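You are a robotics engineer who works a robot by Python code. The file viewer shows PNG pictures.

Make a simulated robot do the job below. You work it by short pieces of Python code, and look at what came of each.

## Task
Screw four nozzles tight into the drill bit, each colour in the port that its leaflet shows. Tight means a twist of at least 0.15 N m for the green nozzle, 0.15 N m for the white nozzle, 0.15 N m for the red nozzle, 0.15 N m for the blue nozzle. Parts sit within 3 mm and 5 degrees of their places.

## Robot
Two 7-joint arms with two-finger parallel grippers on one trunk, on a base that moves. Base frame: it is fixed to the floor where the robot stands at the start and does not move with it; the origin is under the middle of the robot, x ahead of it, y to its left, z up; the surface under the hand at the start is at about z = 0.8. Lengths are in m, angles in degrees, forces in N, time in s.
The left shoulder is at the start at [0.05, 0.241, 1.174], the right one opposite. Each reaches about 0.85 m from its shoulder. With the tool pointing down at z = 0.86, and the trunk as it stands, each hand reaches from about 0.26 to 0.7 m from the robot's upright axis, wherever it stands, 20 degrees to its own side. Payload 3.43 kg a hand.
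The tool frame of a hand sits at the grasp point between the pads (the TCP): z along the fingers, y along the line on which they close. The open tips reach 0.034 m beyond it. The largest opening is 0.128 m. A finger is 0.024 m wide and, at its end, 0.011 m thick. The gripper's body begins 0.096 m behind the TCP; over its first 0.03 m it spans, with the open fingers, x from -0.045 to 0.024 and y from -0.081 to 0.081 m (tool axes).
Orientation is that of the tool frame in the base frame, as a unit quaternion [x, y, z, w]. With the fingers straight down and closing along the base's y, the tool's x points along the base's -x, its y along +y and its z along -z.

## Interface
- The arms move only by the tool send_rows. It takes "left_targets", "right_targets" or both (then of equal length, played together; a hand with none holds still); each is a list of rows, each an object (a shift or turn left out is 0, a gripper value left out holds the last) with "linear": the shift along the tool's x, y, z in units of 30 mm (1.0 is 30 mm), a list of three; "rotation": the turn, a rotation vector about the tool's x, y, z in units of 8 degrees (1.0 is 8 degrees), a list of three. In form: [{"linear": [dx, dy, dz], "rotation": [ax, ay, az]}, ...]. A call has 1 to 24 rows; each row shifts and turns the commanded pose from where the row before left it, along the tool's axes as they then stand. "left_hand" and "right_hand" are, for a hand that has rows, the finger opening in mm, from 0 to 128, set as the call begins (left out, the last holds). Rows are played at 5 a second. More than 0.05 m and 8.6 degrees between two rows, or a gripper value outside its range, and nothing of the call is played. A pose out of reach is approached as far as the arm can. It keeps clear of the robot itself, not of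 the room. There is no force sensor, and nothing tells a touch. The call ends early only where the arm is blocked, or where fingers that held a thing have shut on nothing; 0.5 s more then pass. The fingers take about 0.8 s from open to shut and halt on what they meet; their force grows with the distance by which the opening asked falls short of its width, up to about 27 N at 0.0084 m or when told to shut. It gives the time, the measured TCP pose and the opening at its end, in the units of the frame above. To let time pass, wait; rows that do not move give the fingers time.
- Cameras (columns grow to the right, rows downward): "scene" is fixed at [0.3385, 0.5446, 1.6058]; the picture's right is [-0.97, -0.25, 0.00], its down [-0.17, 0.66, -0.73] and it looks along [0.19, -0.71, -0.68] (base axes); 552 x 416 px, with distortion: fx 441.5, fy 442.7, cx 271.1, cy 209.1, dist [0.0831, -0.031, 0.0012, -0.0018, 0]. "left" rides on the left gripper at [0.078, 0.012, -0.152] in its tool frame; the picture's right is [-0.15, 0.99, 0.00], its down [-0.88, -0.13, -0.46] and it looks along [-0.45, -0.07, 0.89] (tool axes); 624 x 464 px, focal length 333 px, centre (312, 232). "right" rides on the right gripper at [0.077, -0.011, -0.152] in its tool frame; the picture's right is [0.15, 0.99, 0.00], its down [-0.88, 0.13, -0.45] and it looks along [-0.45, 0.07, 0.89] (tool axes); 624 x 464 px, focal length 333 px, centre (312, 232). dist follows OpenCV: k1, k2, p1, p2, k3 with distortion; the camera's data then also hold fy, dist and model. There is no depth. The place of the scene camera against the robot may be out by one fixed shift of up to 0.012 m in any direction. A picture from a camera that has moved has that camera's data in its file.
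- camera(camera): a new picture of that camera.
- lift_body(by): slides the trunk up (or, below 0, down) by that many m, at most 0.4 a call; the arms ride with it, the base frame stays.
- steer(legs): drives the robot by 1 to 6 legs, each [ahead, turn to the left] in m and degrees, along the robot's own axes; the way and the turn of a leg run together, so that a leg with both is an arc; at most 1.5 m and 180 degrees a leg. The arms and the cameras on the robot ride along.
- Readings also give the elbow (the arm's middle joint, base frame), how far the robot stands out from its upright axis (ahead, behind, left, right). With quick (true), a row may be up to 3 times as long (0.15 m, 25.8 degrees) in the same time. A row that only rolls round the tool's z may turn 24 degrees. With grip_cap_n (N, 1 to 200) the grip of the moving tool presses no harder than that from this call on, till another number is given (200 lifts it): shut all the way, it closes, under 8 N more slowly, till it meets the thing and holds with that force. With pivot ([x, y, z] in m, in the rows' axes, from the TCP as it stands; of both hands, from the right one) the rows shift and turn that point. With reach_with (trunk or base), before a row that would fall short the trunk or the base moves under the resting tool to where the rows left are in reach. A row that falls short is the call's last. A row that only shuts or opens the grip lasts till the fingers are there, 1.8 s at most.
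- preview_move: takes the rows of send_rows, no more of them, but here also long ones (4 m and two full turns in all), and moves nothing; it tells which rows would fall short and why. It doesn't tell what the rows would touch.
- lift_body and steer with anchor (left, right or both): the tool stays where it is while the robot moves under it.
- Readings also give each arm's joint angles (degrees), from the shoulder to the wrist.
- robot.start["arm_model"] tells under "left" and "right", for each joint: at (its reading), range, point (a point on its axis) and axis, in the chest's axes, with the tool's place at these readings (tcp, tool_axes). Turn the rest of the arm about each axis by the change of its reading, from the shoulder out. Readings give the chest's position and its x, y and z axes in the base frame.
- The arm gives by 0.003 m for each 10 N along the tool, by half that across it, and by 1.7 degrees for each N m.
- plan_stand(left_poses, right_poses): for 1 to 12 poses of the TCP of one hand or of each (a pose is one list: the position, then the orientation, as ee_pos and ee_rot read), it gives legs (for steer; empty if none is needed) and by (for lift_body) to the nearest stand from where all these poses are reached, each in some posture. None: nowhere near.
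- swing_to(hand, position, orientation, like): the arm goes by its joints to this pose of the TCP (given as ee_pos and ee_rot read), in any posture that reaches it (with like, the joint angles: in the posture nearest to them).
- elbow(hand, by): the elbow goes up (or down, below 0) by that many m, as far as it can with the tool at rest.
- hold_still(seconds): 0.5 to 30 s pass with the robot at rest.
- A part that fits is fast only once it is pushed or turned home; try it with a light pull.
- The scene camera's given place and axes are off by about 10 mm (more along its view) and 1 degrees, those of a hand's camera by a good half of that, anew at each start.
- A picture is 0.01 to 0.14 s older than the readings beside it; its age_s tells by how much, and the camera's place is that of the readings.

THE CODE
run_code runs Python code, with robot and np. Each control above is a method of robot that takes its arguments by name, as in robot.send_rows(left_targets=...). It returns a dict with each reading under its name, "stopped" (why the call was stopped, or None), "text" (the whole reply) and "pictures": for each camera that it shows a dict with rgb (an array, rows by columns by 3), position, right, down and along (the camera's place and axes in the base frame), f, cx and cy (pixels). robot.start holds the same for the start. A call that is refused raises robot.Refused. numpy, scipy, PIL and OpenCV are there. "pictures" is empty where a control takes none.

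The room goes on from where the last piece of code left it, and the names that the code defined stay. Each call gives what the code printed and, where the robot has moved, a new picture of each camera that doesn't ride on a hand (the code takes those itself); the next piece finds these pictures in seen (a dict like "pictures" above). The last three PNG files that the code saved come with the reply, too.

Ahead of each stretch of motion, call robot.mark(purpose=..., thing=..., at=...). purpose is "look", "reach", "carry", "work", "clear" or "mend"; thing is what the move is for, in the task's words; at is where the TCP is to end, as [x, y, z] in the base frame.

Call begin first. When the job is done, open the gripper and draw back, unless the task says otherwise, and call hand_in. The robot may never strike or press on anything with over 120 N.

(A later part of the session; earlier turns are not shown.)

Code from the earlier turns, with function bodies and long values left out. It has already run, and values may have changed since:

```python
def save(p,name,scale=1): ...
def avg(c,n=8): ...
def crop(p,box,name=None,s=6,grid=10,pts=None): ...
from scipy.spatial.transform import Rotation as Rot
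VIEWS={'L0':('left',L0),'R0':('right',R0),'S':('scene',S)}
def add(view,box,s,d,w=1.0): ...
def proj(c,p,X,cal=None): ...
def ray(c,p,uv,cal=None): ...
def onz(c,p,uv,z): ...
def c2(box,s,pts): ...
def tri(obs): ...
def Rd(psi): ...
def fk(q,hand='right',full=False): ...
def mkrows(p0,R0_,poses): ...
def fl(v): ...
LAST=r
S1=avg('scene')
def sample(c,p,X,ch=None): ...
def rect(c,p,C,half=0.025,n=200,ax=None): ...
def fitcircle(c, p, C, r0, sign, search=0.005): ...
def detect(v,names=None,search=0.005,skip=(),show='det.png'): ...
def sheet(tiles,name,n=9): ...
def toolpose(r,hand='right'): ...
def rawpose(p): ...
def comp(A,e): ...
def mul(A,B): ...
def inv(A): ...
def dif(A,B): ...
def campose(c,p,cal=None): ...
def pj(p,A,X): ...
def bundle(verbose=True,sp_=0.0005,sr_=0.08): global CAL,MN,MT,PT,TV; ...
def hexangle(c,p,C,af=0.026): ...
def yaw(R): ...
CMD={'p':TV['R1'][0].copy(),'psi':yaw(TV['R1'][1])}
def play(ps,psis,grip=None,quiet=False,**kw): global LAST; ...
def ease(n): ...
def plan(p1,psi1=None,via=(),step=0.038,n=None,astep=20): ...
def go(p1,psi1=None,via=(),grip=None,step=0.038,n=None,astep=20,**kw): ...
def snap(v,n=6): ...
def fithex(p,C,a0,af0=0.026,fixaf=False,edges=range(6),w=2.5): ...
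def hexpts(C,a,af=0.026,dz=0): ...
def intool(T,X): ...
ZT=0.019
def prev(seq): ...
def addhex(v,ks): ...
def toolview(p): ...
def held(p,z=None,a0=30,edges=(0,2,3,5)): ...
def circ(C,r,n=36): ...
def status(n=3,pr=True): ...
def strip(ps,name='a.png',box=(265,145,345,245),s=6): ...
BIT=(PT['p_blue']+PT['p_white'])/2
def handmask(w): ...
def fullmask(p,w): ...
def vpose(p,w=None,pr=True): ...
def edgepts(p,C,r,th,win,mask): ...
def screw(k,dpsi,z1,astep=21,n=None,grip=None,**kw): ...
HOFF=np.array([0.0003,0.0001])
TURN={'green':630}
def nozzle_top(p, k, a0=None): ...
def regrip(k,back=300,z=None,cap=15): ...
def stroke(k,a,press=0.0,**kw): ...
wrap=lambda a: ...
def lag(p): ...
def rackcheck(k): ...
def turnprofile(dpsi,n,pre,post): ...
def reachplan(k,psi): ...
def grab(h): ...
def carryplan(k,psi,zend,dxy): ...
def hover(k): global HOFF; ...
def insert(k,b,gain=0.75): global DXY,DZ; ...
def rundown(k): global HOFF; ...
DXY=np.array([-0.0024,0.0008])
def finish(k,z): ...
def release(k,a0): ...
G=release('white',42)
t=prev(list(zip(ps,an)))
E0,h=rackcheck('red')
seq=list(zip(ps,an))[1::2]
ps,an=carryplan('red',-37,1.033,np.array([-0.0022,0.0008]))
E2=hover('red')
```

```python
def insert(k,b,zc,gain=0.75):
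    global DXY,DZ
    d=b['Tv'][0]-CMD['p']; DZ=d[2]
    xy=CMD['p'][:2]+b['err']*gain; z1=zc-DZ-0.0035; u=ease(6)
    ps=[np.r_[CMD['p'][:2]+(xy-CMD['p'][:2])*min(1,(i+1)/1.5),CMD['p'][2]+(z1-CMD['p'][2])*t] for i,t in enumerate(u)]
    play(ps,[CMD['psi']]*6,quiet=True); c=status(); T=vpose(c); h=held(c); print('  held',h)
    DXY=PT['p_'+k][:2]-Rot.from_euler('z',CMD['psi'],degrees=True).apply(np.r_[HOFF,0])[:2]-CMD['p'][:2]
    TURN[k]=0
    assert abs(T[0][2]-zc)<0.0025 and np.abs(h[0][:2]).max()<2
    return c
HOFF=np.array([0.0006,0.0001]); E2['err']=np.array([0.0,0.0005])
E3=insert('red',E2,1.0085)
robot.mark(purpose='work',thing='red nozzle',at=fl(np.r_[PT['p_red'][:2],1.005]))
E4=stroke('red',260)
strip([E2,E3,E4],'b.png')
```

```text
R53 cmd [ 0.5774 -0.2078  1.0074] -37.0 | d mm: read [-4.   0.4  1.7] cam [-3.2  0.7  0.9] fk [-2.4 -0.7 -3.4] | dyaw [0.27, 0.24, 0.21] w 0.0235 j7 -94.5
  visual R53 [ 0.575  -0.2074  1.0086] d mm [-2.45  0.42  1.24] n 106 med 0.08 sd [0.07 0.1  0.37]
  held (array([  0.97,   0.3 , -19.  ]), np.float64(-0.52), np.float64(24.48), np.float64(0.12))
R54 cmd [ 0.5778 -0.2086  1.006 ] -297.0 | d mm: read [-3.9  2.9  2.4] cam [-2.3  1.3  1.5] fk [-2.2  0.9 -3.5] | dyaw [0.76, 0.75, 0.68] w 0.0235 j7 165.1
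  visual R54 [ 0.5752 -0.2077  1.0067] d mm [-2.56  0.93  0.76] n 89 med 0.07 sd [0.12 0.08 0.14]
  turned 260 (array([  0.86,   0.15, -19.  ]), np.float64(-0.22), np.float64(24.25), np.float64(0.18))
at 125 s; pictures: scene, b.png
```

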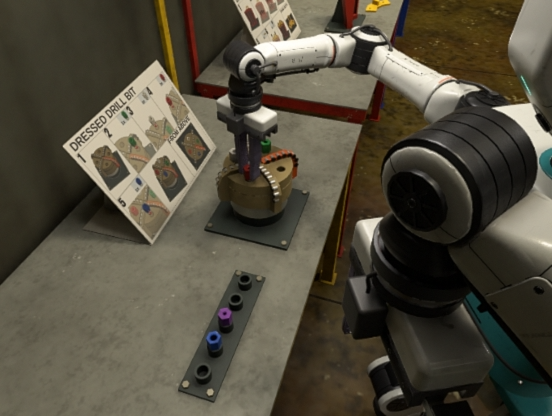

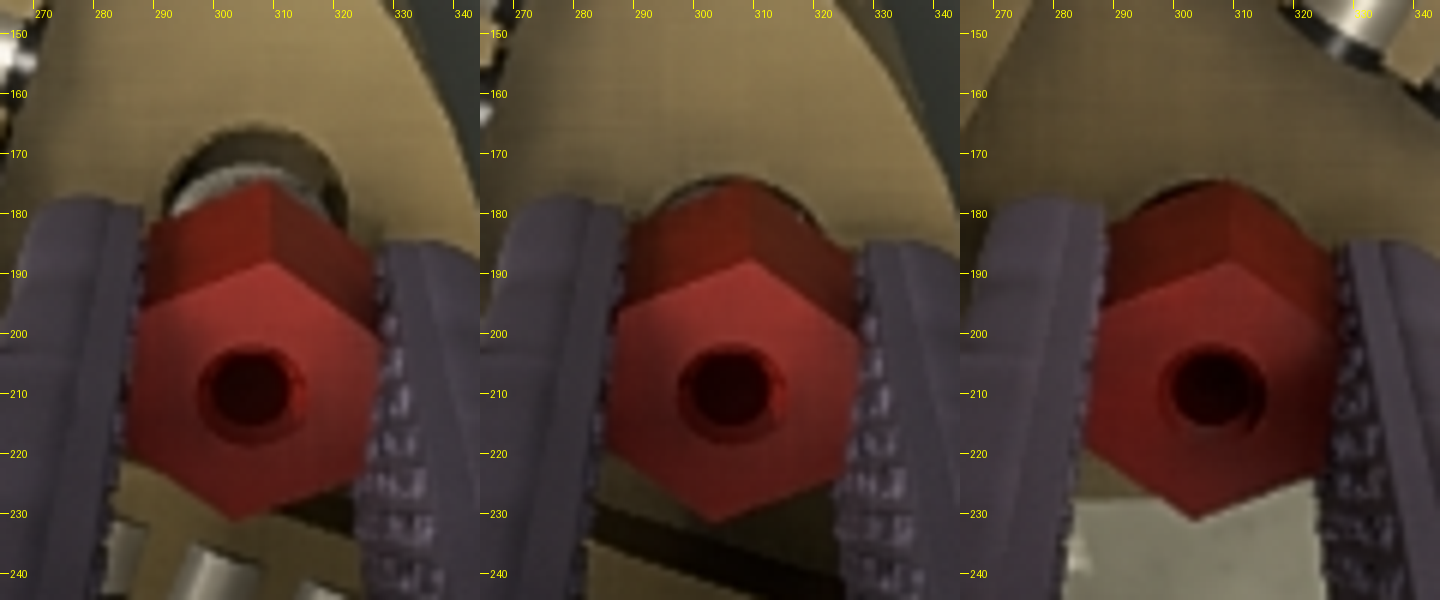

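```python
DXY=np.array([-0.0025,0.0008]); DZ=-0.002
L=rundown('red')
```

```text
R55 cmd [ 0.5777 -0.2081  1.0098] 3.0 | d mm: read [-3.5  1.1 -1.8] cam [-3.8  2.3 -1.8] fk [-3.   0.6 -5.7] | dyaw [0.32, 0.36, 0.2] w 0.0384 j7 -134.3
  visual R55 [ 0.5745 -0.2071  1.0079] d mm [-3.24  1.01 -1.93] n 101 med 0.07 sd [0.07 0.08 0.18]
  open (array([  0.96,  -0.35, -19.  ]), np.float64(0.68), np.float64(24.13), np.float64(0.13)) top by axis 0.9894 by size 0.9884 angle 34.0
  shut 0.0239 131.8
R56 cmd [ 0.5777 -0.2081  1.0076] -297.0 | d mm: read [-3.6  0.6 -0.5] cam [-2.3  0.2 -2.1] fk [-2.7  0.  -5. ] | dyaw [0.18, 0.19, 0.16] w 0.0237 j7 165.7
  visual R56 [ 0.5751 -0.208   1.0058] d mm [-2.68  0.2  -1.8 ] n 89 med 0.06 sd [0.12 0.08 0.13]
  turned 560 (array([  0.84,   0.11, -19.  ]), np.float64(0.21), np.float64(24.13), np.float64(0.16))
R57 cmd [ 0.5777 -0.2081  1.0088] 3.0 | d mm: read [-3.6  0.1 -3.1] cam [-5.   0.6 -2.3] fk [-3.6 -0.2 -6.6] | dyaw [0.55, 0.49, 0.43] w 0.0378 j7 -134.3
  visual R57 [ 0.5739 -0.208   1.0054] d mm [-3.8   0.15 -3.42] n 103 med 0.07 sd [0.07 0.08 0.18]
  open (array([  1.84,   0.69, -19.  ]), np.float64(-0.23), np.float64(24.29), np.float64(0.15)) top by axis 0.9877 by size 0.9872 angle 33.3
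  shut 0.0238 141.1
R58 cmd [ 0.5777 -0.2081  1.0066] -297.0 | d mm: read [-2.3  1.3 -2.1] cam [-2.   0.8 -2.6] fk [-2.6 -0.4 -6.8] | dyaw [0.09, 0.12, 0.02] w 0.0237 j7 165.8
  visual R58 [ 0.5747 -0.2085  1.0034] d mm [-3.01 -0.38 -3.23] n 89 med 0.06 sd [0.12 0.08 0.14]
  turned 860 (array([  1.94,   0.16, -19.  ]), np.float64(-0.01), np.float64(24.24), np.float64(0.11))
R59 cmd [ 0.5777 -0.2081  1.0084] 3.0 | d mm: read [-3.3  1.6 -4.1] cam [-4.   0.6 -3.2] fk [-3.5 -0.4 -6.5] | dyaw [0.32, 0.41, 0.34] w 0.0378 j7 -134.4
  visual R59 [ 0.5743 -0.2081  1.0053] d mm [-3.47  0.07 -3.1 ] n 102 med 0.07 sd [0.07 0.08 0.18]
  open (array([  0.91,   0.59, -19.  ]), np.float64(-0.37), np.float64(24.08), np.float64(0.12)) top by axis 0.9861 by size 0.9855 angle 33.0
  shut 0.0236 150.4
R60 cmd [ 0.5777 -0.2081  1.0062] -297.0 | d mm: read [-3.3  0.6 -2.6] cam [-3.5 -0.  -2.1] fk [-3.1 -0.  -5.6] | dyaw [0.09, 0.18, 0.05] w 0.0238 j7 165.8
  visual R60 [ 0.5749 -0.2084  1.0033] d mm [-2.87 -0.27 -2.89] n 88 med 0.06 sd [0.12 0.08 0.14]
  turned 1160 (array([  0.96,   0.11, -19.  ]), np.float64(-0.63), np.float64(24.09), np.float64(0.27))
at 154 s; pictures: scene, b.png
```

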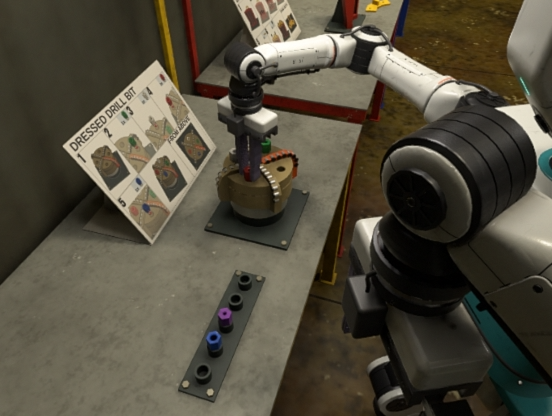

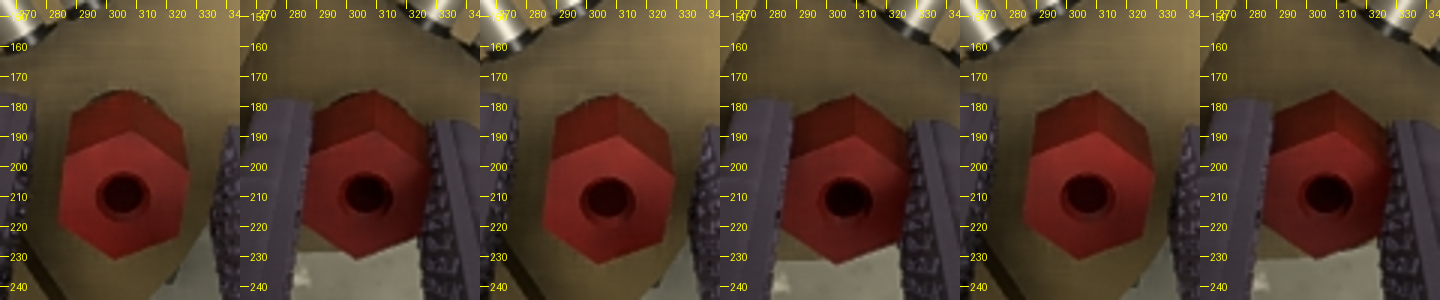

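```python
DXY=np.array([-0.0032,0.0001])
def finish(k,z):
    L=[regrip(k,z=z,cap=22)]
    L.append(stroke(k,1424-TURN[k],0.0003))
    if L[-1]['free']: L.append(stroke(k,25,n=5))
    for p in L[1:]:
        h=held(p,z=0.020,a0=30 if p['free'] else 38); print(p['name'],'lag',round(lag(p),2),h,'nozzle angle',p['cmd']['psi']+lag(p)+h[1])
    strip(L,'b.png'); crop(avg('scene'),(215,120,300,195),'a.png',10); return L
L=finish('red',1.0085)
```

```text
R61 cmd [ 0.5784 -0.2074  1.0085] 3.0 | d mm: read [-3.9  0.8 -4.1] cam [-2.6  0.8 -4.4] fk [-2.6  1.  -7.6] | dyaw [0.55, 0.6, 0.44] w 0.0376 j7 -134.4
  visual R61 [ 0.5754 -0.2062  1.0042] d mm [-2.99  1.23 -4.29] n 103 med 0.08 sd [0.07 0.08 0.17]
  open (array([ -0.77,  -1.18, -19.  ]), np.float64(-0.42), np.float64(24.0), np.float64(0.14)) top by axis 0.9842 by size 0.9838 angle 33.1
  shut 0.0237 159.0
R62 cmd [ 0.5784 -0.2074  1.0067] -261.0 | d mm: read [-3.2  1.6 -2.7] cam [-2.9  0.4 -4.4] fk [-3.3  1.2 -7.2] | dyaw [0.82, 0.87, 0.67] w 0.0237 j7 129.3
  visual R62 [ 0.5754 -0.2068  1.0025] d mm [-2.98  0.65 -4.26] n 96 med 0.07 sd [0.12 0.08 0.13]
  turned 1424 (array([ -0.83,   0.08, -19.  ]), np.float64(0.61), np.float64(23.95), np.float64(0.15))
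R63 cmd [ 0.5784 -0.2074  1.0066] -286.0 | d mm: read [-4.3  1.3 -4.6] cam [-3.1  0.3 -3.8] fk [-3.5  0.8 -7.7] | dyaw [1.46, 1.4, 1.46] w 0.0249 j7 153.4
  visual R63 [ 0.5755 -0.2075  1.0023] d mm [-2.95 -0.   -4.31] n 95 med 0.06 sd [0.12 0.08 0.13]
  turned 1449 (array([ -0.21,   0.03, -19.  ]), np.float64(7.17), np.float64(24.03), np.float64(0.21))
R62 lag 0.85 (array([ -0.41,   0.13, -20.  ]), np.float64(0.62), np.float64(24.08), np.float64(0.15)) nozzle angle -259.52677091679607
R63 lag 1.42 (array([  0.22,   0.08, -20.  ]), np.float64(7.18), np.float64(24.17), np.float64(0.21)) nozzle angle -277.4025433475664
at 163 s; pictures: scene, b.png, a.png
```

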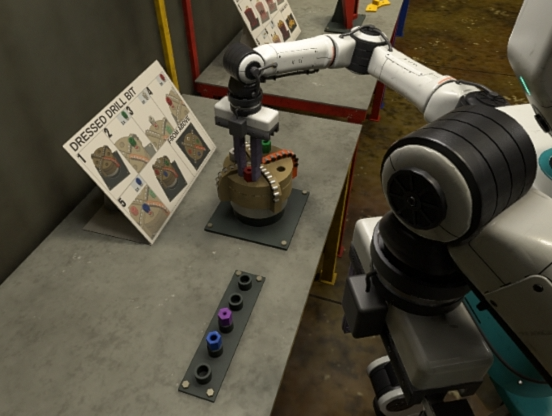

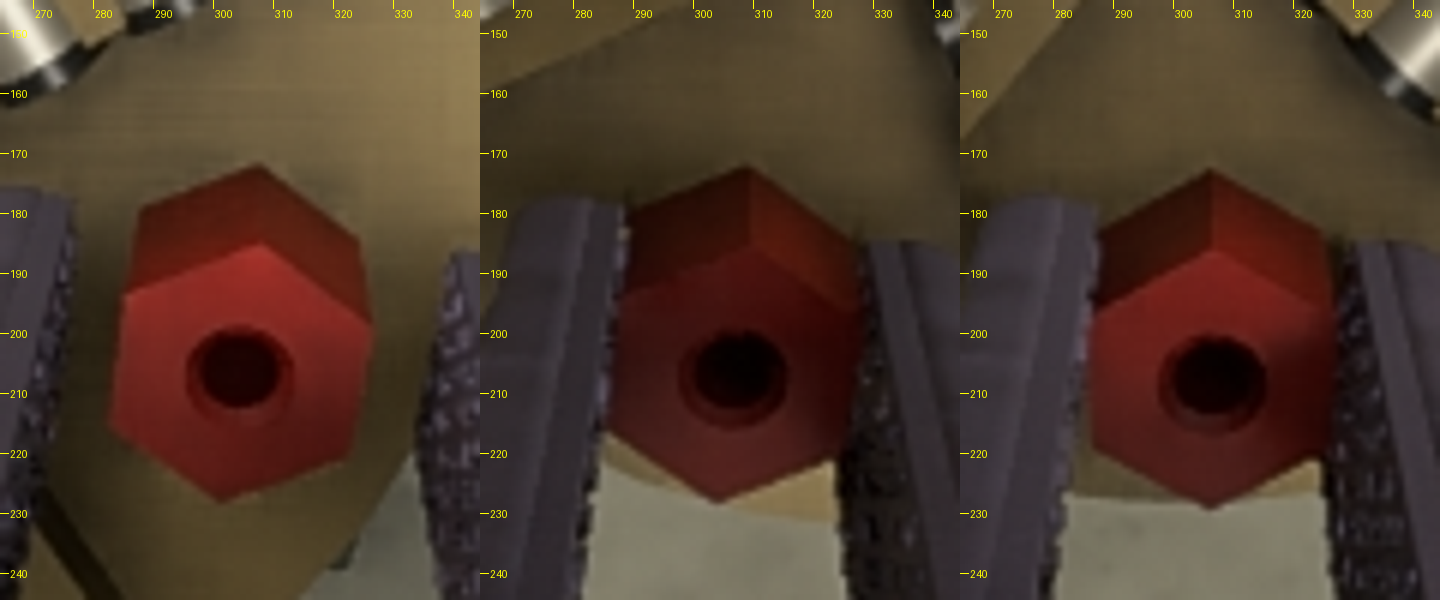

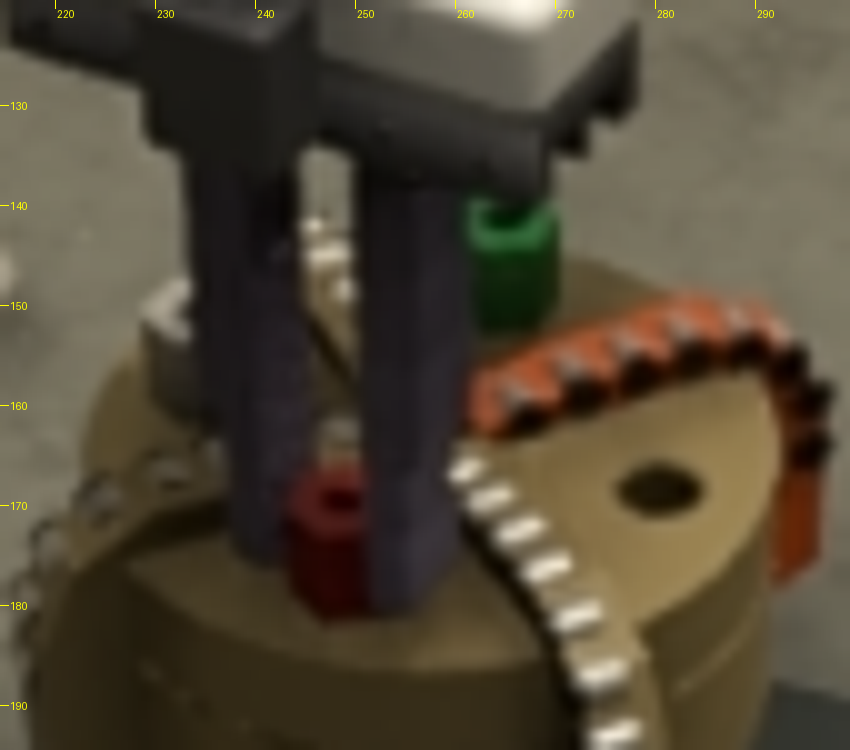

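```python
G=release('red',38)
D3=np.array([-0.0038,0.0004,-0.0035])
robot.mark(purpose='reach',thing='blue nozzle',at=fl(PT['blue']+[0,0,ZT]))
ps,an=reachplan('blue',-154.5); t=prev(list(zip(ps,an))); print(len(ps),np.abs(np.diff(an)).max(),t); print(ps[:4],ps[-5:])
assert 'every row' in t
play(ps,an)
U0,h=rackcheck('blue')
strip([G,U0],'b.png',box=(250,140,370,260))
```

```text
R64 cmd [ 0.5784 -0.2074  1.0076] -286.0 | d mm: read [-3.2  2.3 -2.9] cam [-4.7  1.5 -4.7] fk [-3.3  0.8 -7.1] | dyaw [0.47, 0.58, 0.47] w 0.0413 j7 154.4
  released (array([ -0.79,   0.1 , -20.5 ]), np.float64(8.35), np.float64(24.09), np.float64(0.17)) lag 0.54 nozzle angle -277.11006925126765
21 8.21875 every row is in reach
[[ 0.5784 -0.2074  1.0115]
 [ 0.5784 -0.2071  1.0227]
 [ 0.578  -0.2015  1.0392]
 [ 0.5767 -0.183   1.0525]] [[0.5536 0.1404 0.9296]
 [0.5535 0.1418 0.9068]
 [0.5535 0.142  0.8894]
 [0.5535 0.142  0.8787]
 [0.5535 0.142  0.8751]]
t 168.7 cmd [0.5535 0.142  0.8751] -154.5 err mm [-5.7  0.6 -3.9] deg [0.   0.   0.38] w 0.0415 q [83.2, 15.9, -91.7, 65.5, -94.6, 84.0, 48.0] chest z 1.1779 stopped None
R65 cmd [0.5535 0.142  0.8751] -154.5 | d mm: read [-5.7  0.6 -3.9] cam [-4.9  0.9 -4.2] fk [-4.9 -0.1 -6. ] | dyaw [0.38, 0.46, 0.29] w 0.0415 j7 48.0
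  open (array([  0.11,   0.52, -19.  ]), np.float64(0.15), np.float64(24.21), np.float64(0.11))
at 169 s; pictures: scene, b.png
```

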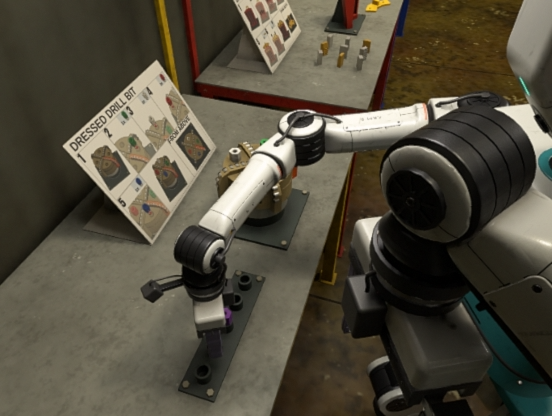

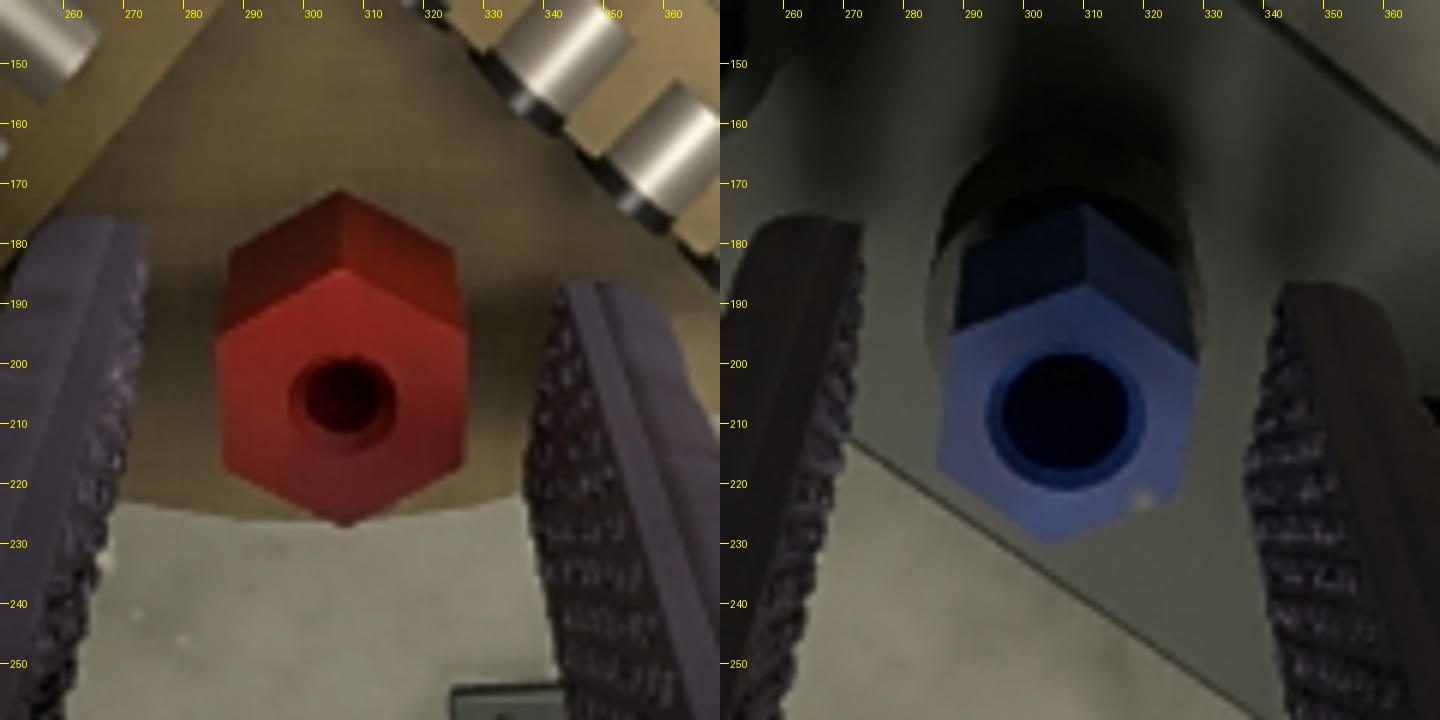

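```python
U1=grab(h)
ps,an=carryplan('blue',-24,1.0345,np.array([-0.0029,0.0]))
print(np.c_[ps,an,np.linalg.norm(ps[:,:2]-BIT[:2],axis=1)])
seq=list(zip(ps,an))[1::2]
print(len(seq),prev(seq+[(ps[-1]-[0,0,.024],a) for a in (-24,-100,-200,-290,-294,-298,-302,-306,-310)]))
t=prev(list(zip(ps,an))); print(t); assert 'every row' in t and 0.022<LAST['right_grip_width']<0.0245
robot.mark(purpose='carry',thing='blue nozzle',at=fl(np.r_[PT['p_blue'][:2],1.010]))
play(ps,an)
U2=hover('blue')
```

```text
R66 cmd [0.5537 0.1416 0.8751] -154.3 | d mm: read [-5.6  1.2 -4. ] cam [-4.8  1.5 -4.2] fk [-5.1  0.4 -7. ] | dyaw [0.23, 0.31, 0.24] w 0.0232 j7 47.8
  held (array([  0.42,   0.11, -19.  ]), np.float64(0.07), np.float64(24.26), np.float64(0.17))
[[   0.5537    0.1416    0.8801 -154.35      0.4073]
 [   0.5537    0.1416    0.8944 -154.35      0.4073]
 [   0.5537    0.1415    0.917  -150.2766    0.4072]
 [   0.5536    0.1404    0.9462 -142.1297    0.4061]
 [   0.5531    0.1356    0.9798 -133.9828    0.4014]
 [   0.5519    0.1223    1.0136 -125.8359    0.3882]
 [   0.5497    0.0984    1.0412 -117.6891    0.3644]
 [   0.5468    0.0675    1.0608 -109.5422    0.3338]
 [   0.5436    0.0334    1.0741 -101.3953    0.3   ]
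 [   0.5403   -0.0022    1.0829  -93.2484    0.265 ]
 [   0.5369   -0.0384    1.0885  -85.1016    0.2295]
 [   0.5335   -0.0749    1.0916  -76.9547    0.1941]
 [   0.5301   -0.1116    1.0923  -68.8078    0.1592]
 [   0.5267   -0.1482    1.0908  -60.6609    0.1253]
 [   0.5234   -0.1841    1.0866  -52.5141    0.0942]
 [   0.5203   -0.217     1.0794  -44.3672    0.0702]
 [   0.5179   -0.2436    1.0683  -36.2203    0.0576]
 [   0.5165   -0.2586    1.0525  -28.0734    0.0551]
 [   0.5162   -0.2612    1.0391  -24.        0.0551]
 [   0.5162   -0.2613    1.0345  -24.        0.0551]]
10 right hand would fall short: row 19 (row 19: joint 7 at its end (1 is at the shoulder); short by 0.0 m and 5.0 degrees; another posture of the arm reaches the last pose; with reach_with the robot looks for a place from which the rows are in reach)
every row is in reach
t 173.9 cmd [ 0.5162 -0.2613  1.0345] -24.0 err mm [-3.4  0.4 -3.2] deg [0.   0.   0.35] w 0.0232 q [96.5, 85.6, -80.2, 109.3, -84.0, 105.2, -108.0] chest z 1.1776 stopped None
R67 cmd [ 0.5162 -0.2613  1.0345] -24.0 | d mm: read [-3.4  0.4 -3.2] cam [-1.2  0.2 -4.2] fk [-2.4 -0.7 -7.4] | dyaw [0.35, 0.38, 0.39] w 0.0232 j7 -108.0
  visual R67 [ 0.5141 -0.2613  1.0307] d mm [-2.14 -0.06 -3.83] n 84 med 0.04 sd [0.08 0.15 0.51]
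  held (array([  0.54,   0.16, -19.  ]), np.float64(0.49), np.float64(24.31), np.float64(0.23)) to port mm [-1.322   0.1323] tilt [0.018  0.0868]
at 174 s; pictures: scene, b.png, a.png
```

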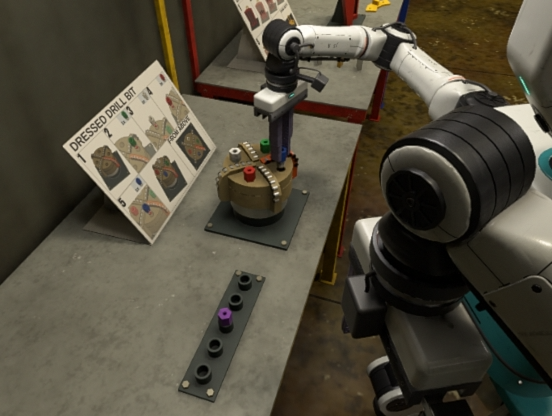

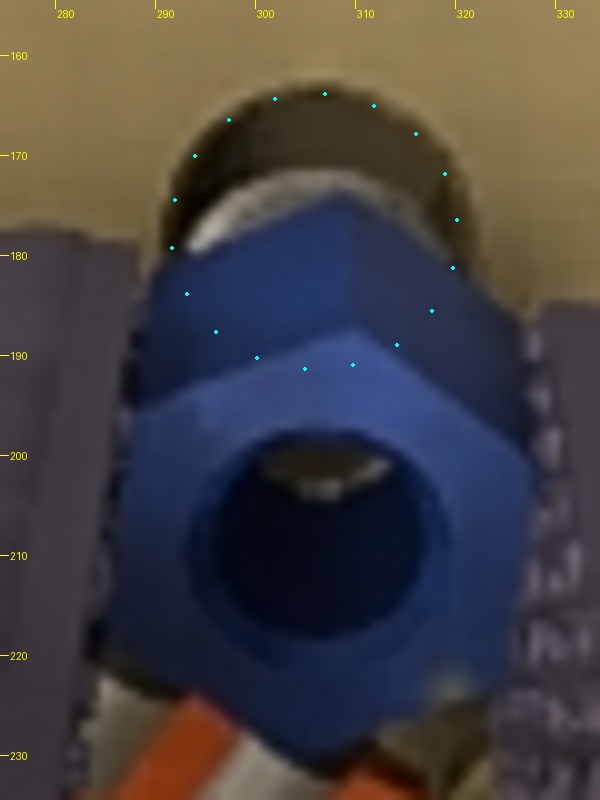

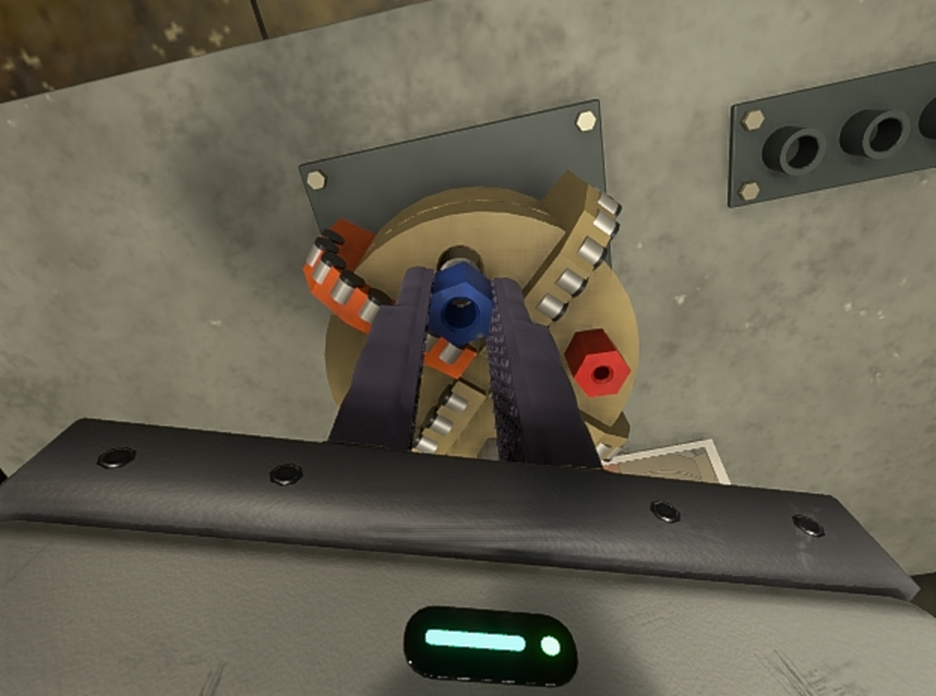

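```python
HOFF=np.array([0.0003,0.0001])
U3=insert('blue',U2,1.0092,gain=0.85)
robot.mark(purpose='work',thing='blue nozzle',at=fl(np.r_[PT['p_blue'][:2],1.005]))
U4=stroke('blue',270)
strip([U2,U3,U4],'b.png')
```

```text
R68 cmd [ 0.5151 -0.2612  1.0095] -24.0 | d mm: read [-2.3  0.6  0.6] cam [-2.3  0.1  0.4] fk [-1.3 -1.  -3.7] | dyaw [0.35, 0.24, 0.13] w 0.0232 j7 -108.0
  visual R68 [ 0.5129 -0.261   1.0098] d mm [-2.16  0.15  0.28] n 84 med 0.05 sd [0.08 0.15 0.46]
  held (array([  0.5 ,   0.07, -19.  ]), np.float64(-0.11), np.float64(24.23), np.float64(0.13))
R69 cmd [ 0.5154 -0.2615  1.008 ] -294.0 | d mm: read [-3.1  0.8 -0.1] cam [-1.5  0.9  1. ] fk [-2.2  0.1 -5.9] | dyaw [0.49, 0.48, 0.36] w 0.0232 j7 162.0
  visual R69 [ 0.5136 -0.2608  1.0076] d mm [-1.78  0.68 -0.45] n 91 med 0.09 sd [0.08 0.08 0.14]
  turned 270 (array([  0.42,   0.14, -19.  ]), np.float64(-0.35), np.float64(24.16), np.float64(0.13))
at 178 s; pictures: scene, b.png
```

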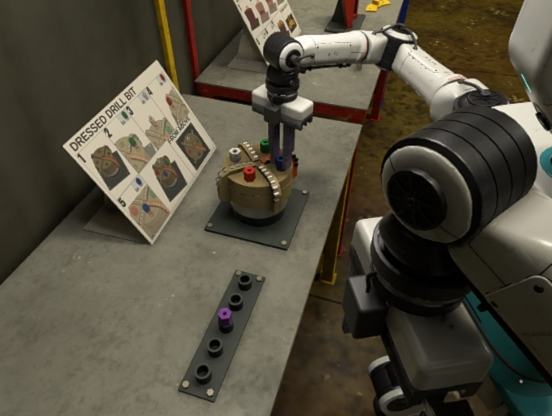

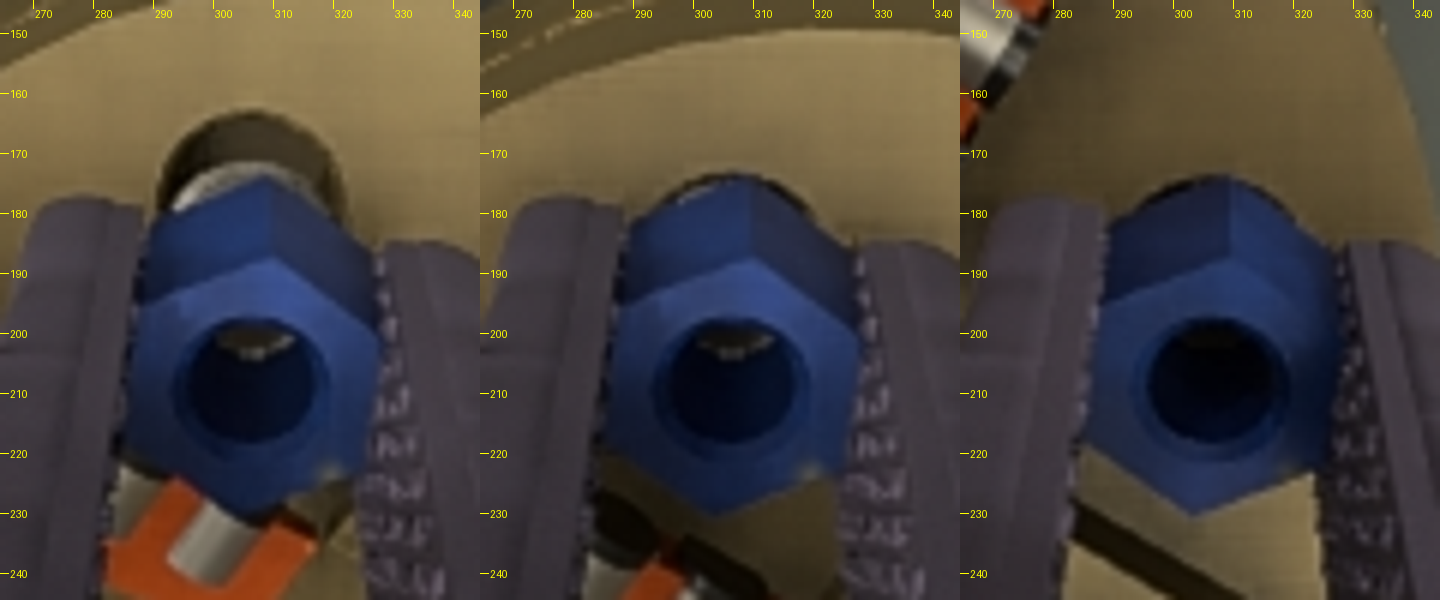

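```python
DXY=np.array([-0.0022,0.0003]); DZ=-0.004
L=rundown('blue')
```

```text
R70 cmd [ 0.5155 -0.2616  1.0118] 6.0 | d mm: read [-2.2  1.6 -3.1] cam [-2.2  0.2 -3.4] fk [-1.7 -0.3 -8.8] | dyaw [0.65, 0.56, 0.53] w 0.0384 j7 -138.4
  visual R70 [ 0.5135 -0.2613  1.0086] d mm [-2.03  0.32 -3.21] n 72 med 0.06 sd [0.09 0.14 0.46]
  open (array([ -0.27,   0.16, -19.  ]), np.float64(0.33), np.float64(24.03), np.float64(0.12)) top by axis 0.9894 by size 0.9883 angle 36.9
  shut 0.0241 184.1
R71 cmd [ 0.5155 -0.2616  1.0096] -294.0 | d mm: read [-3.8  2.1 -3. ] cam [-1.3  0.2 -1.3] fk [-2.6  0.4 -8.7] | dyaw [0.33, 0.3, 0.24] w 0.0237 j7 162.2
  visual R71 [ 0.5136 -0.2609  1.0067] d mm [-1.87  0.73 -2.98] n 90 med 0.08 sd [0.07 0.08 0.13]
  turned 570 (array([ -0.13,   0.12, -19.  ]), np.float64(0.35), np.float64(24.03), np.float64(0.13))
R72 cmd [ 0.5155 -0.2616  1.0108] 6.0 | d mm: read [-3.6  1.7 -4.1] cam [-3.8  0.3 -3.5] fk [-2.3  0.6 -9.7] | dyaw [0.42, 0.55, 0.42] w 0.0377 j7 -138.1
  visual R72 [ 0.513  -0.2609  1.0073] d mm [-2.55  0.66 -3.54] n 72 med 0.05 sd [0.09 0.14 0.46]
  open (array([  0.07,  -0.3 , -19.  ]), np.float64(-0.2), np.float64(23.96), np.float64(0.16)) top by axis 0.9878 by size 0.9865 angle 36.2
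  shut 0.0237 193.1
R73 cmd [ 0.5155 -0.2616  1.0086] -294.0 | d mm: read [-3.   2.4 -3.1] cam [-1.6  0.7 -3.3] fk [-2.5  0.7 -9.3] | dyaw [0.49, 0.57, 0.55] w 0.0236 j7 161.8
  visual R73 [ 0.5136 -0.261   1.005 ] d mm [-1.94  0.61 -3.65] n 88 med 0.1 sd [0.07 0.08 0.14]
  turned 870 (array([ -0.05,   0.06, -19.  ]), np.float64(0.32), np.float64(23.99), np.float64(0.13))
R74 cmd [ 0.5155 -0.2616  1.0104] 6.0 | d mm: read [-1.8  0.7 -4.3] cam [-1.7  0.3 -3.9] fk [ -2.4  -0.  -11.4] | dyaw [0.54, 0.58, 0.68] w 0.0376 j7 -138.3
  visual R74 [ 0.513  -0.2616  1.0058] d mm [-2.51  0.01 -4.59] n 72 med 0.08 sd [0.09 0.14 0.47]
  open (array([ -0.13,   0.4 , -19.  ]), np.float64(0.19), np.float64(23.91), np.float64(0.16)) top by axis 0.9860 by size 0.9848 angle 36.7
  shut 0.0237 202.1
R75 cmd [ 0.5155 -0.2616  1.0082] -294.0 | d mm: read [-2.9  0.4 -4.6] cam [-2.   1.8 -4.4] fk [ -2.5   0.4 -11.8] | dyaw [0.43, 0.39, 0.33] w 0.0237 j7 162.1
  visual R75 [ 0.5136 -0.2611  1.0038] d mm [-1.94  0.46 -4.41] n 88 med 0.09 sd [0.07 0.09 0.15]
  turned 1170 (array([ -0.13,   0.06, -19.  ]), np.float64(-0.04), np.float64(23.97), np.float64(0.1))
at 206 s; pictures: scene, b.png
```

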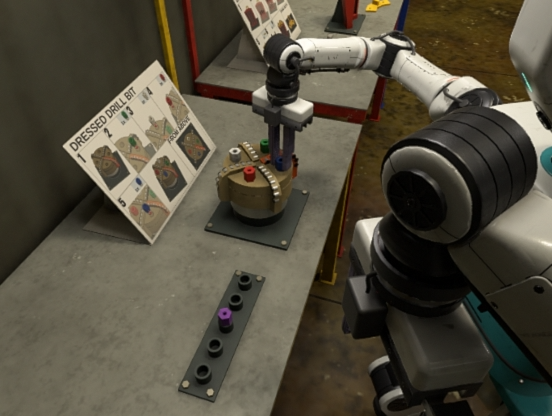

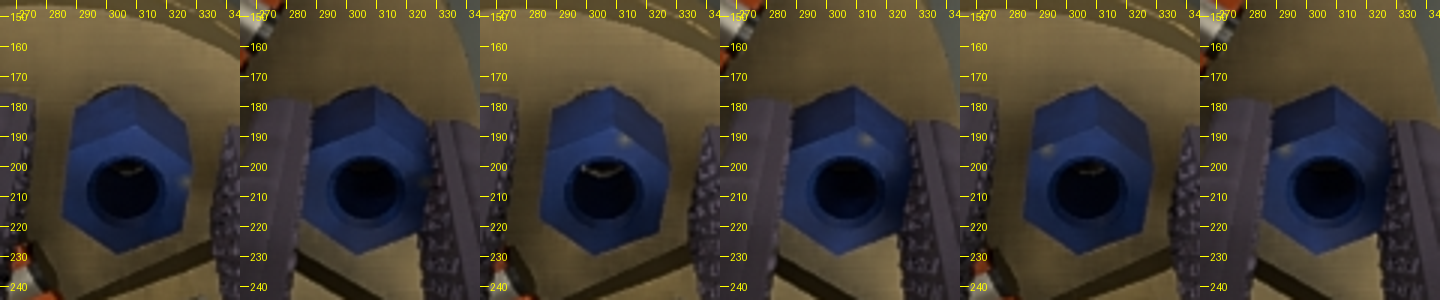

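```python
L=finish('blue',1.0103)
```

```text
R76 cmd [ 0.5155 -0.2616  1.0103] 6.0 | d mm: read [-2.8  0.3 -6.2] cam [-3.4 -0.4 -5.5] fk [ -2.8  -1.  -12.5] | dyaw [0.54, 0.54, 0.52] w 0.0378 j7 -138.4
  visual R76 [ 0.5126 -0.262   1.0046] d mm [-2.86 -0.46 -5.72] n 72 med 0.05 sd [0.09 0.14 0.45]
  open (array([  0.08,   0.72, -19.  ]), np.float64(0.14), np.float64(23.82), np.float64(0.12)) top by axis 0.9842 by size 0.9828 angle 36.6
  shut 0.0237 210.9
R77 cmd [ 0.5155 -0.2616  1.0086] -248.0 | d mm: read [-1.6  0.7 -4.9] cam [-1.7 -0.1 -5. ] fk [ -2.2   0.  -12.6] | dyaw [0.43, 0.54, 0.44] w 0.0237 j7 115.9
  visual R77 [ 0.5139 -0.2614  1.0034] d mm [-1.58  0.15 -5.14] n 58 med 0.05 sd [0.09 0.08 0.15]
  turned 1424 (array([  0.13,  -0.01, -19.  ]), np.float64(0.03), np.float64(23.82), np.float64(0.12))
R78 cmd [ 0.5155 -0.2616  1.0085] -273.0 | d mm: read [-1.7  0.7 -4.9] cam [-2.9 -0.7 -3.7] fk [ -3.2  -0.1 -13.1] | dyaw [1.54, 1.39, 1.29] w 0.0251 j7 140.1
  visual R78 [ 0.5134 -0.2616  1.0033] d mm [-2.08 -0.03 -5.14] n 89 med 0.08 sd [0.07 0.09 0.17]
  turned 1449 (array([  0.2 ,  -0.04, -19.  ]), np.float64(7.4), np.float64(23.93), np.float64(0.19))
R77 lag 0.5 (array([  0.54,   0.05, -20.  ]), np.float64(0.11), np.float64(23.96), np.float64(0.13)) nozzle angle -247.39051206513716
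R78 lag 1.44 (array([  0.63,   0.02, -20.  ]), np.float64(7.41), np.float64(24.07), np.float64(0.2)) nozzle angle -264.1470939022146
at 215 s; pictures: scene, b.png, a.png
```

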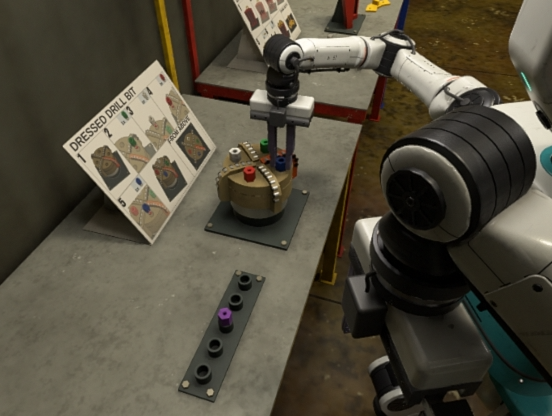

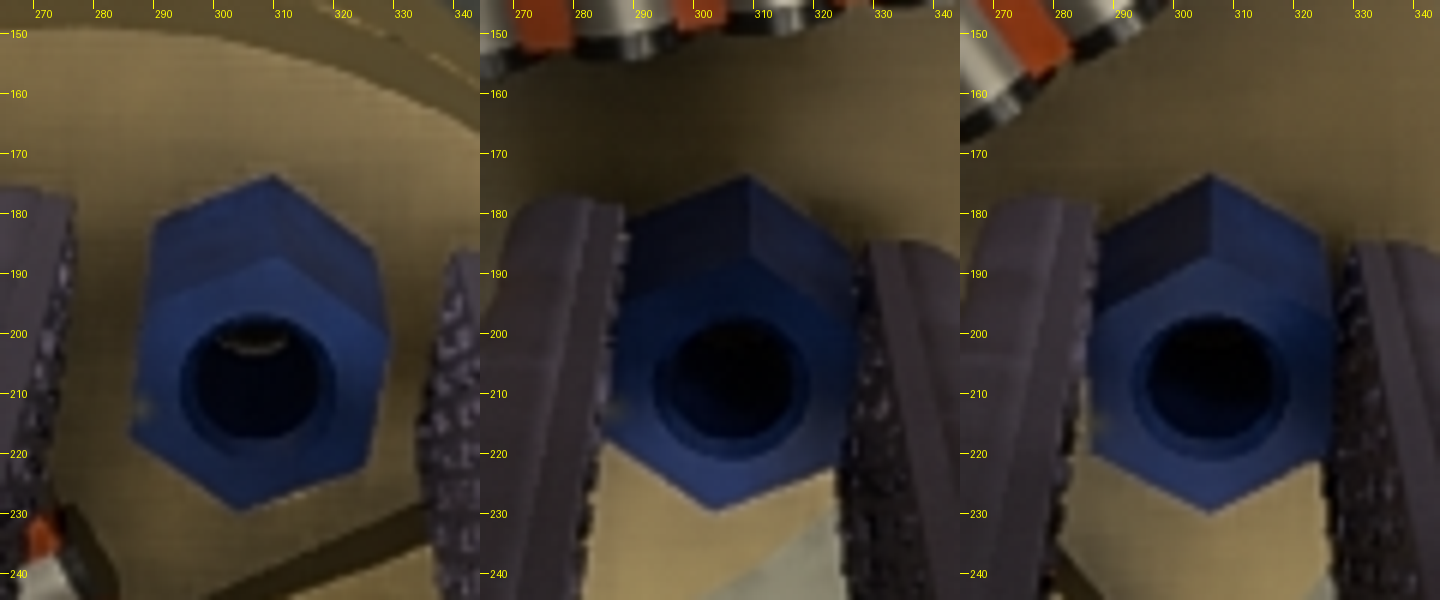

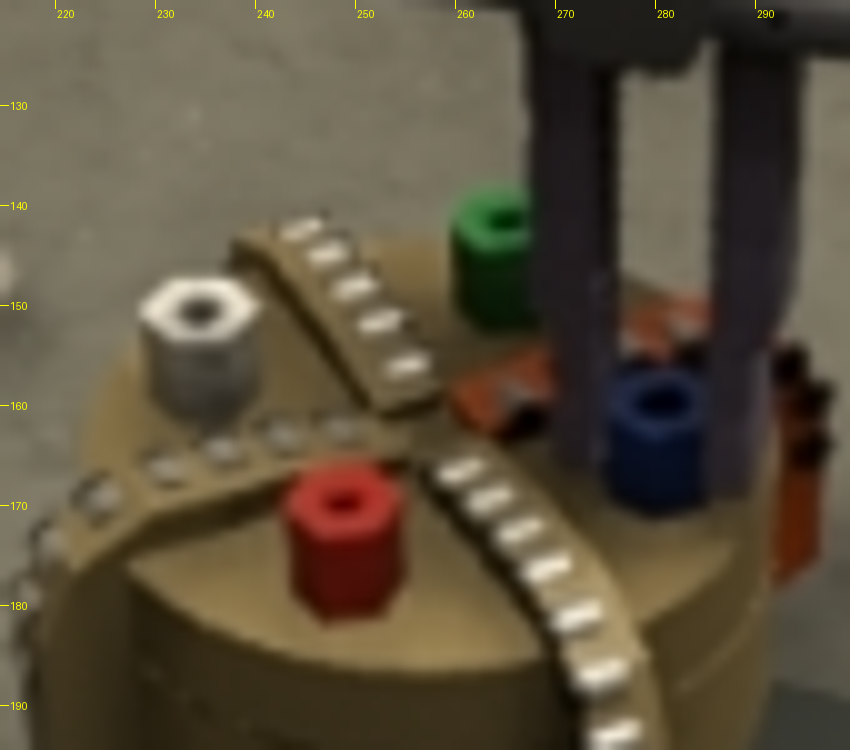

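```python
G=release('blue',38)
end=CMD['p']+[-0.03,-0.01,0.14]
robot.mark(purpose='clear',thing='drill bit',at=fl(end))
ps,an=plan(end,CMD['psi']+10,via=[CMD['p']+[0,0,.05],CMD['p']+[0,0,.1]],n=7); t=prev(list(zip(ps,an))); print(t); assert 'every row' in t
play(ps,an)
F=status(6); vpose(F); SF=avg('scene'); SF['pose']=S1['pose']; VIEWS['SF']=('scene',SF)
for k,a0 in [('green',-192),('white',-192),('red',-247),('blue',-234)]:
    C0=np.r_[PT['p_'+k][:2],0.9827]
    print(k,[(np.round((C-C0)*1e3,1),round(a-a0,1),round(rms,2)) for C,a,af,rms in (fithex(p,C0,a0,0.0243) for p in (F,SF))])
print('purple',(fithex(SF,PT['purple'],-4,.0245)[0]-fithex(S1,PT['purple'],-4,.0245)[0])*1e3)
save(F,'a.png',2); crop(SF,(200,110,320,255),'b.png',7)
```

```text
R79 cmd [ 0.5155 -0.2616  1.0094] -273.0 | d mm: read [-2.   1.6 -4.7] cam [-0.2  0.2 -4.2] fk [ -1.7   0.3 -12.7] | dyaw [0.41, 0.51, 0.46] w 0.0421 j7 140.9
  released (array([  0.13,   1.15, -20.5 ]), np.float64(9.32), np.float64(23.9), np.float64(0.11)) lag 0.47 nozzle angle -263.2060430399796
every row is in reach
t 218.4 cmd [ 0.4855 -0.2716  1.1494] -263.0 err mm [-3.5  0.8 -3.2] deg [ 0.42 -0.22  0.38] w 0.0421 q [169.2, 78.1, -138.4, 105.2, -68.9, 115.0, 131.9] chest z 1.1739 stopped None
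R80 cmd [ 0.4855 -0.2716  1.1494] -263.0 | d mm: read [-3.5  0.8 -3.2] cam [-3.   0.2 -4.1] fk [-3.9 -0.3 -3.6] | dyaw [0.38, 0.39, 0.4] w 0.0421 j7 131.9
  visual R80 [ 0.4829 -0.272   1.145 ] d mm [-2.64 -0.39 -4.41] n 122 med 0.09 sd [0.14 0.13 0.17]
green [(array([-0. ,  0.6,  0. ]), np.float64(0.8), np.float64(0.07)), (array([-1.1,  2.9,  0. ]), np.float64(9.0), np.float64(0.4))]
white [(array([-0.1,  0.5,  0. ]), np.float64(-0.4), np.float64(0.1)), (array([-0.3,  0.3,  0. ]), np.float64(-1.5), np.float64(0.13))]
red [(array([-0.1,  0.2,  0. ]), np.float64(0.0), np.float64(0.16)), (array([ 0.1, -0.1,  0. ]), np.float64(7.1), np.float64(0.15))]
blue [(array([0.1, 0.5, 0. ]), np.float64(0.8), np.float64(0.13)), (array([ 1.9, -2.8,  0. ]), np.float64(-7.1), np.float64(0.19))]
purple [ 0.0422 -0.0145  0.    ]
at 218 s; pictures: scene, a.png, b.png
```

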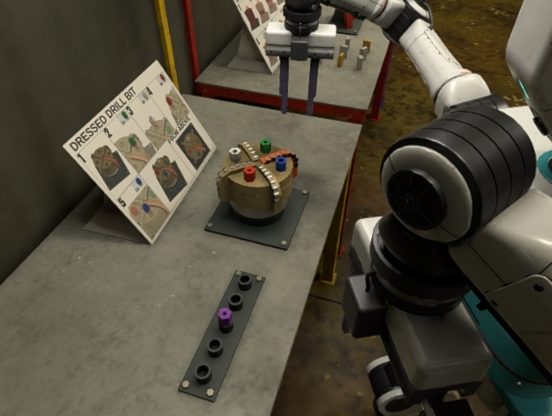

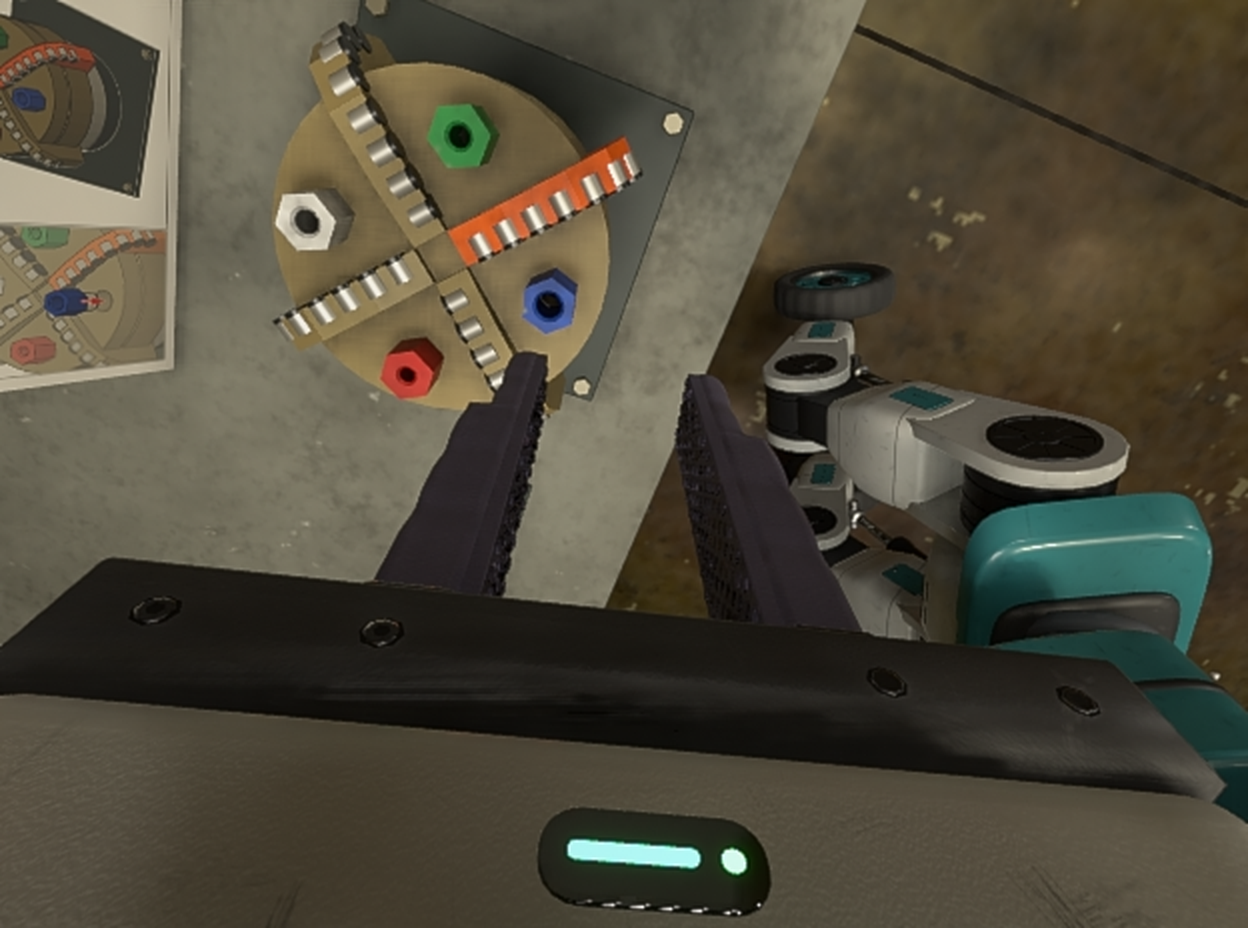

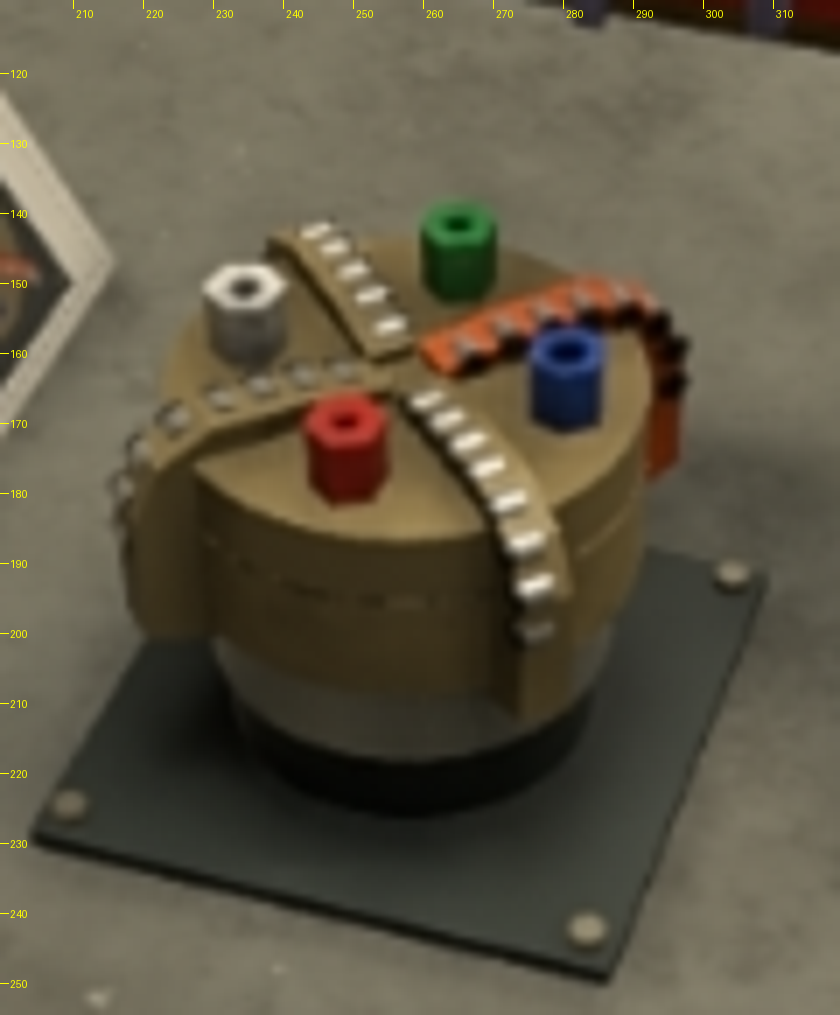

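Request:
hand_in()

```text
Handed in.
```

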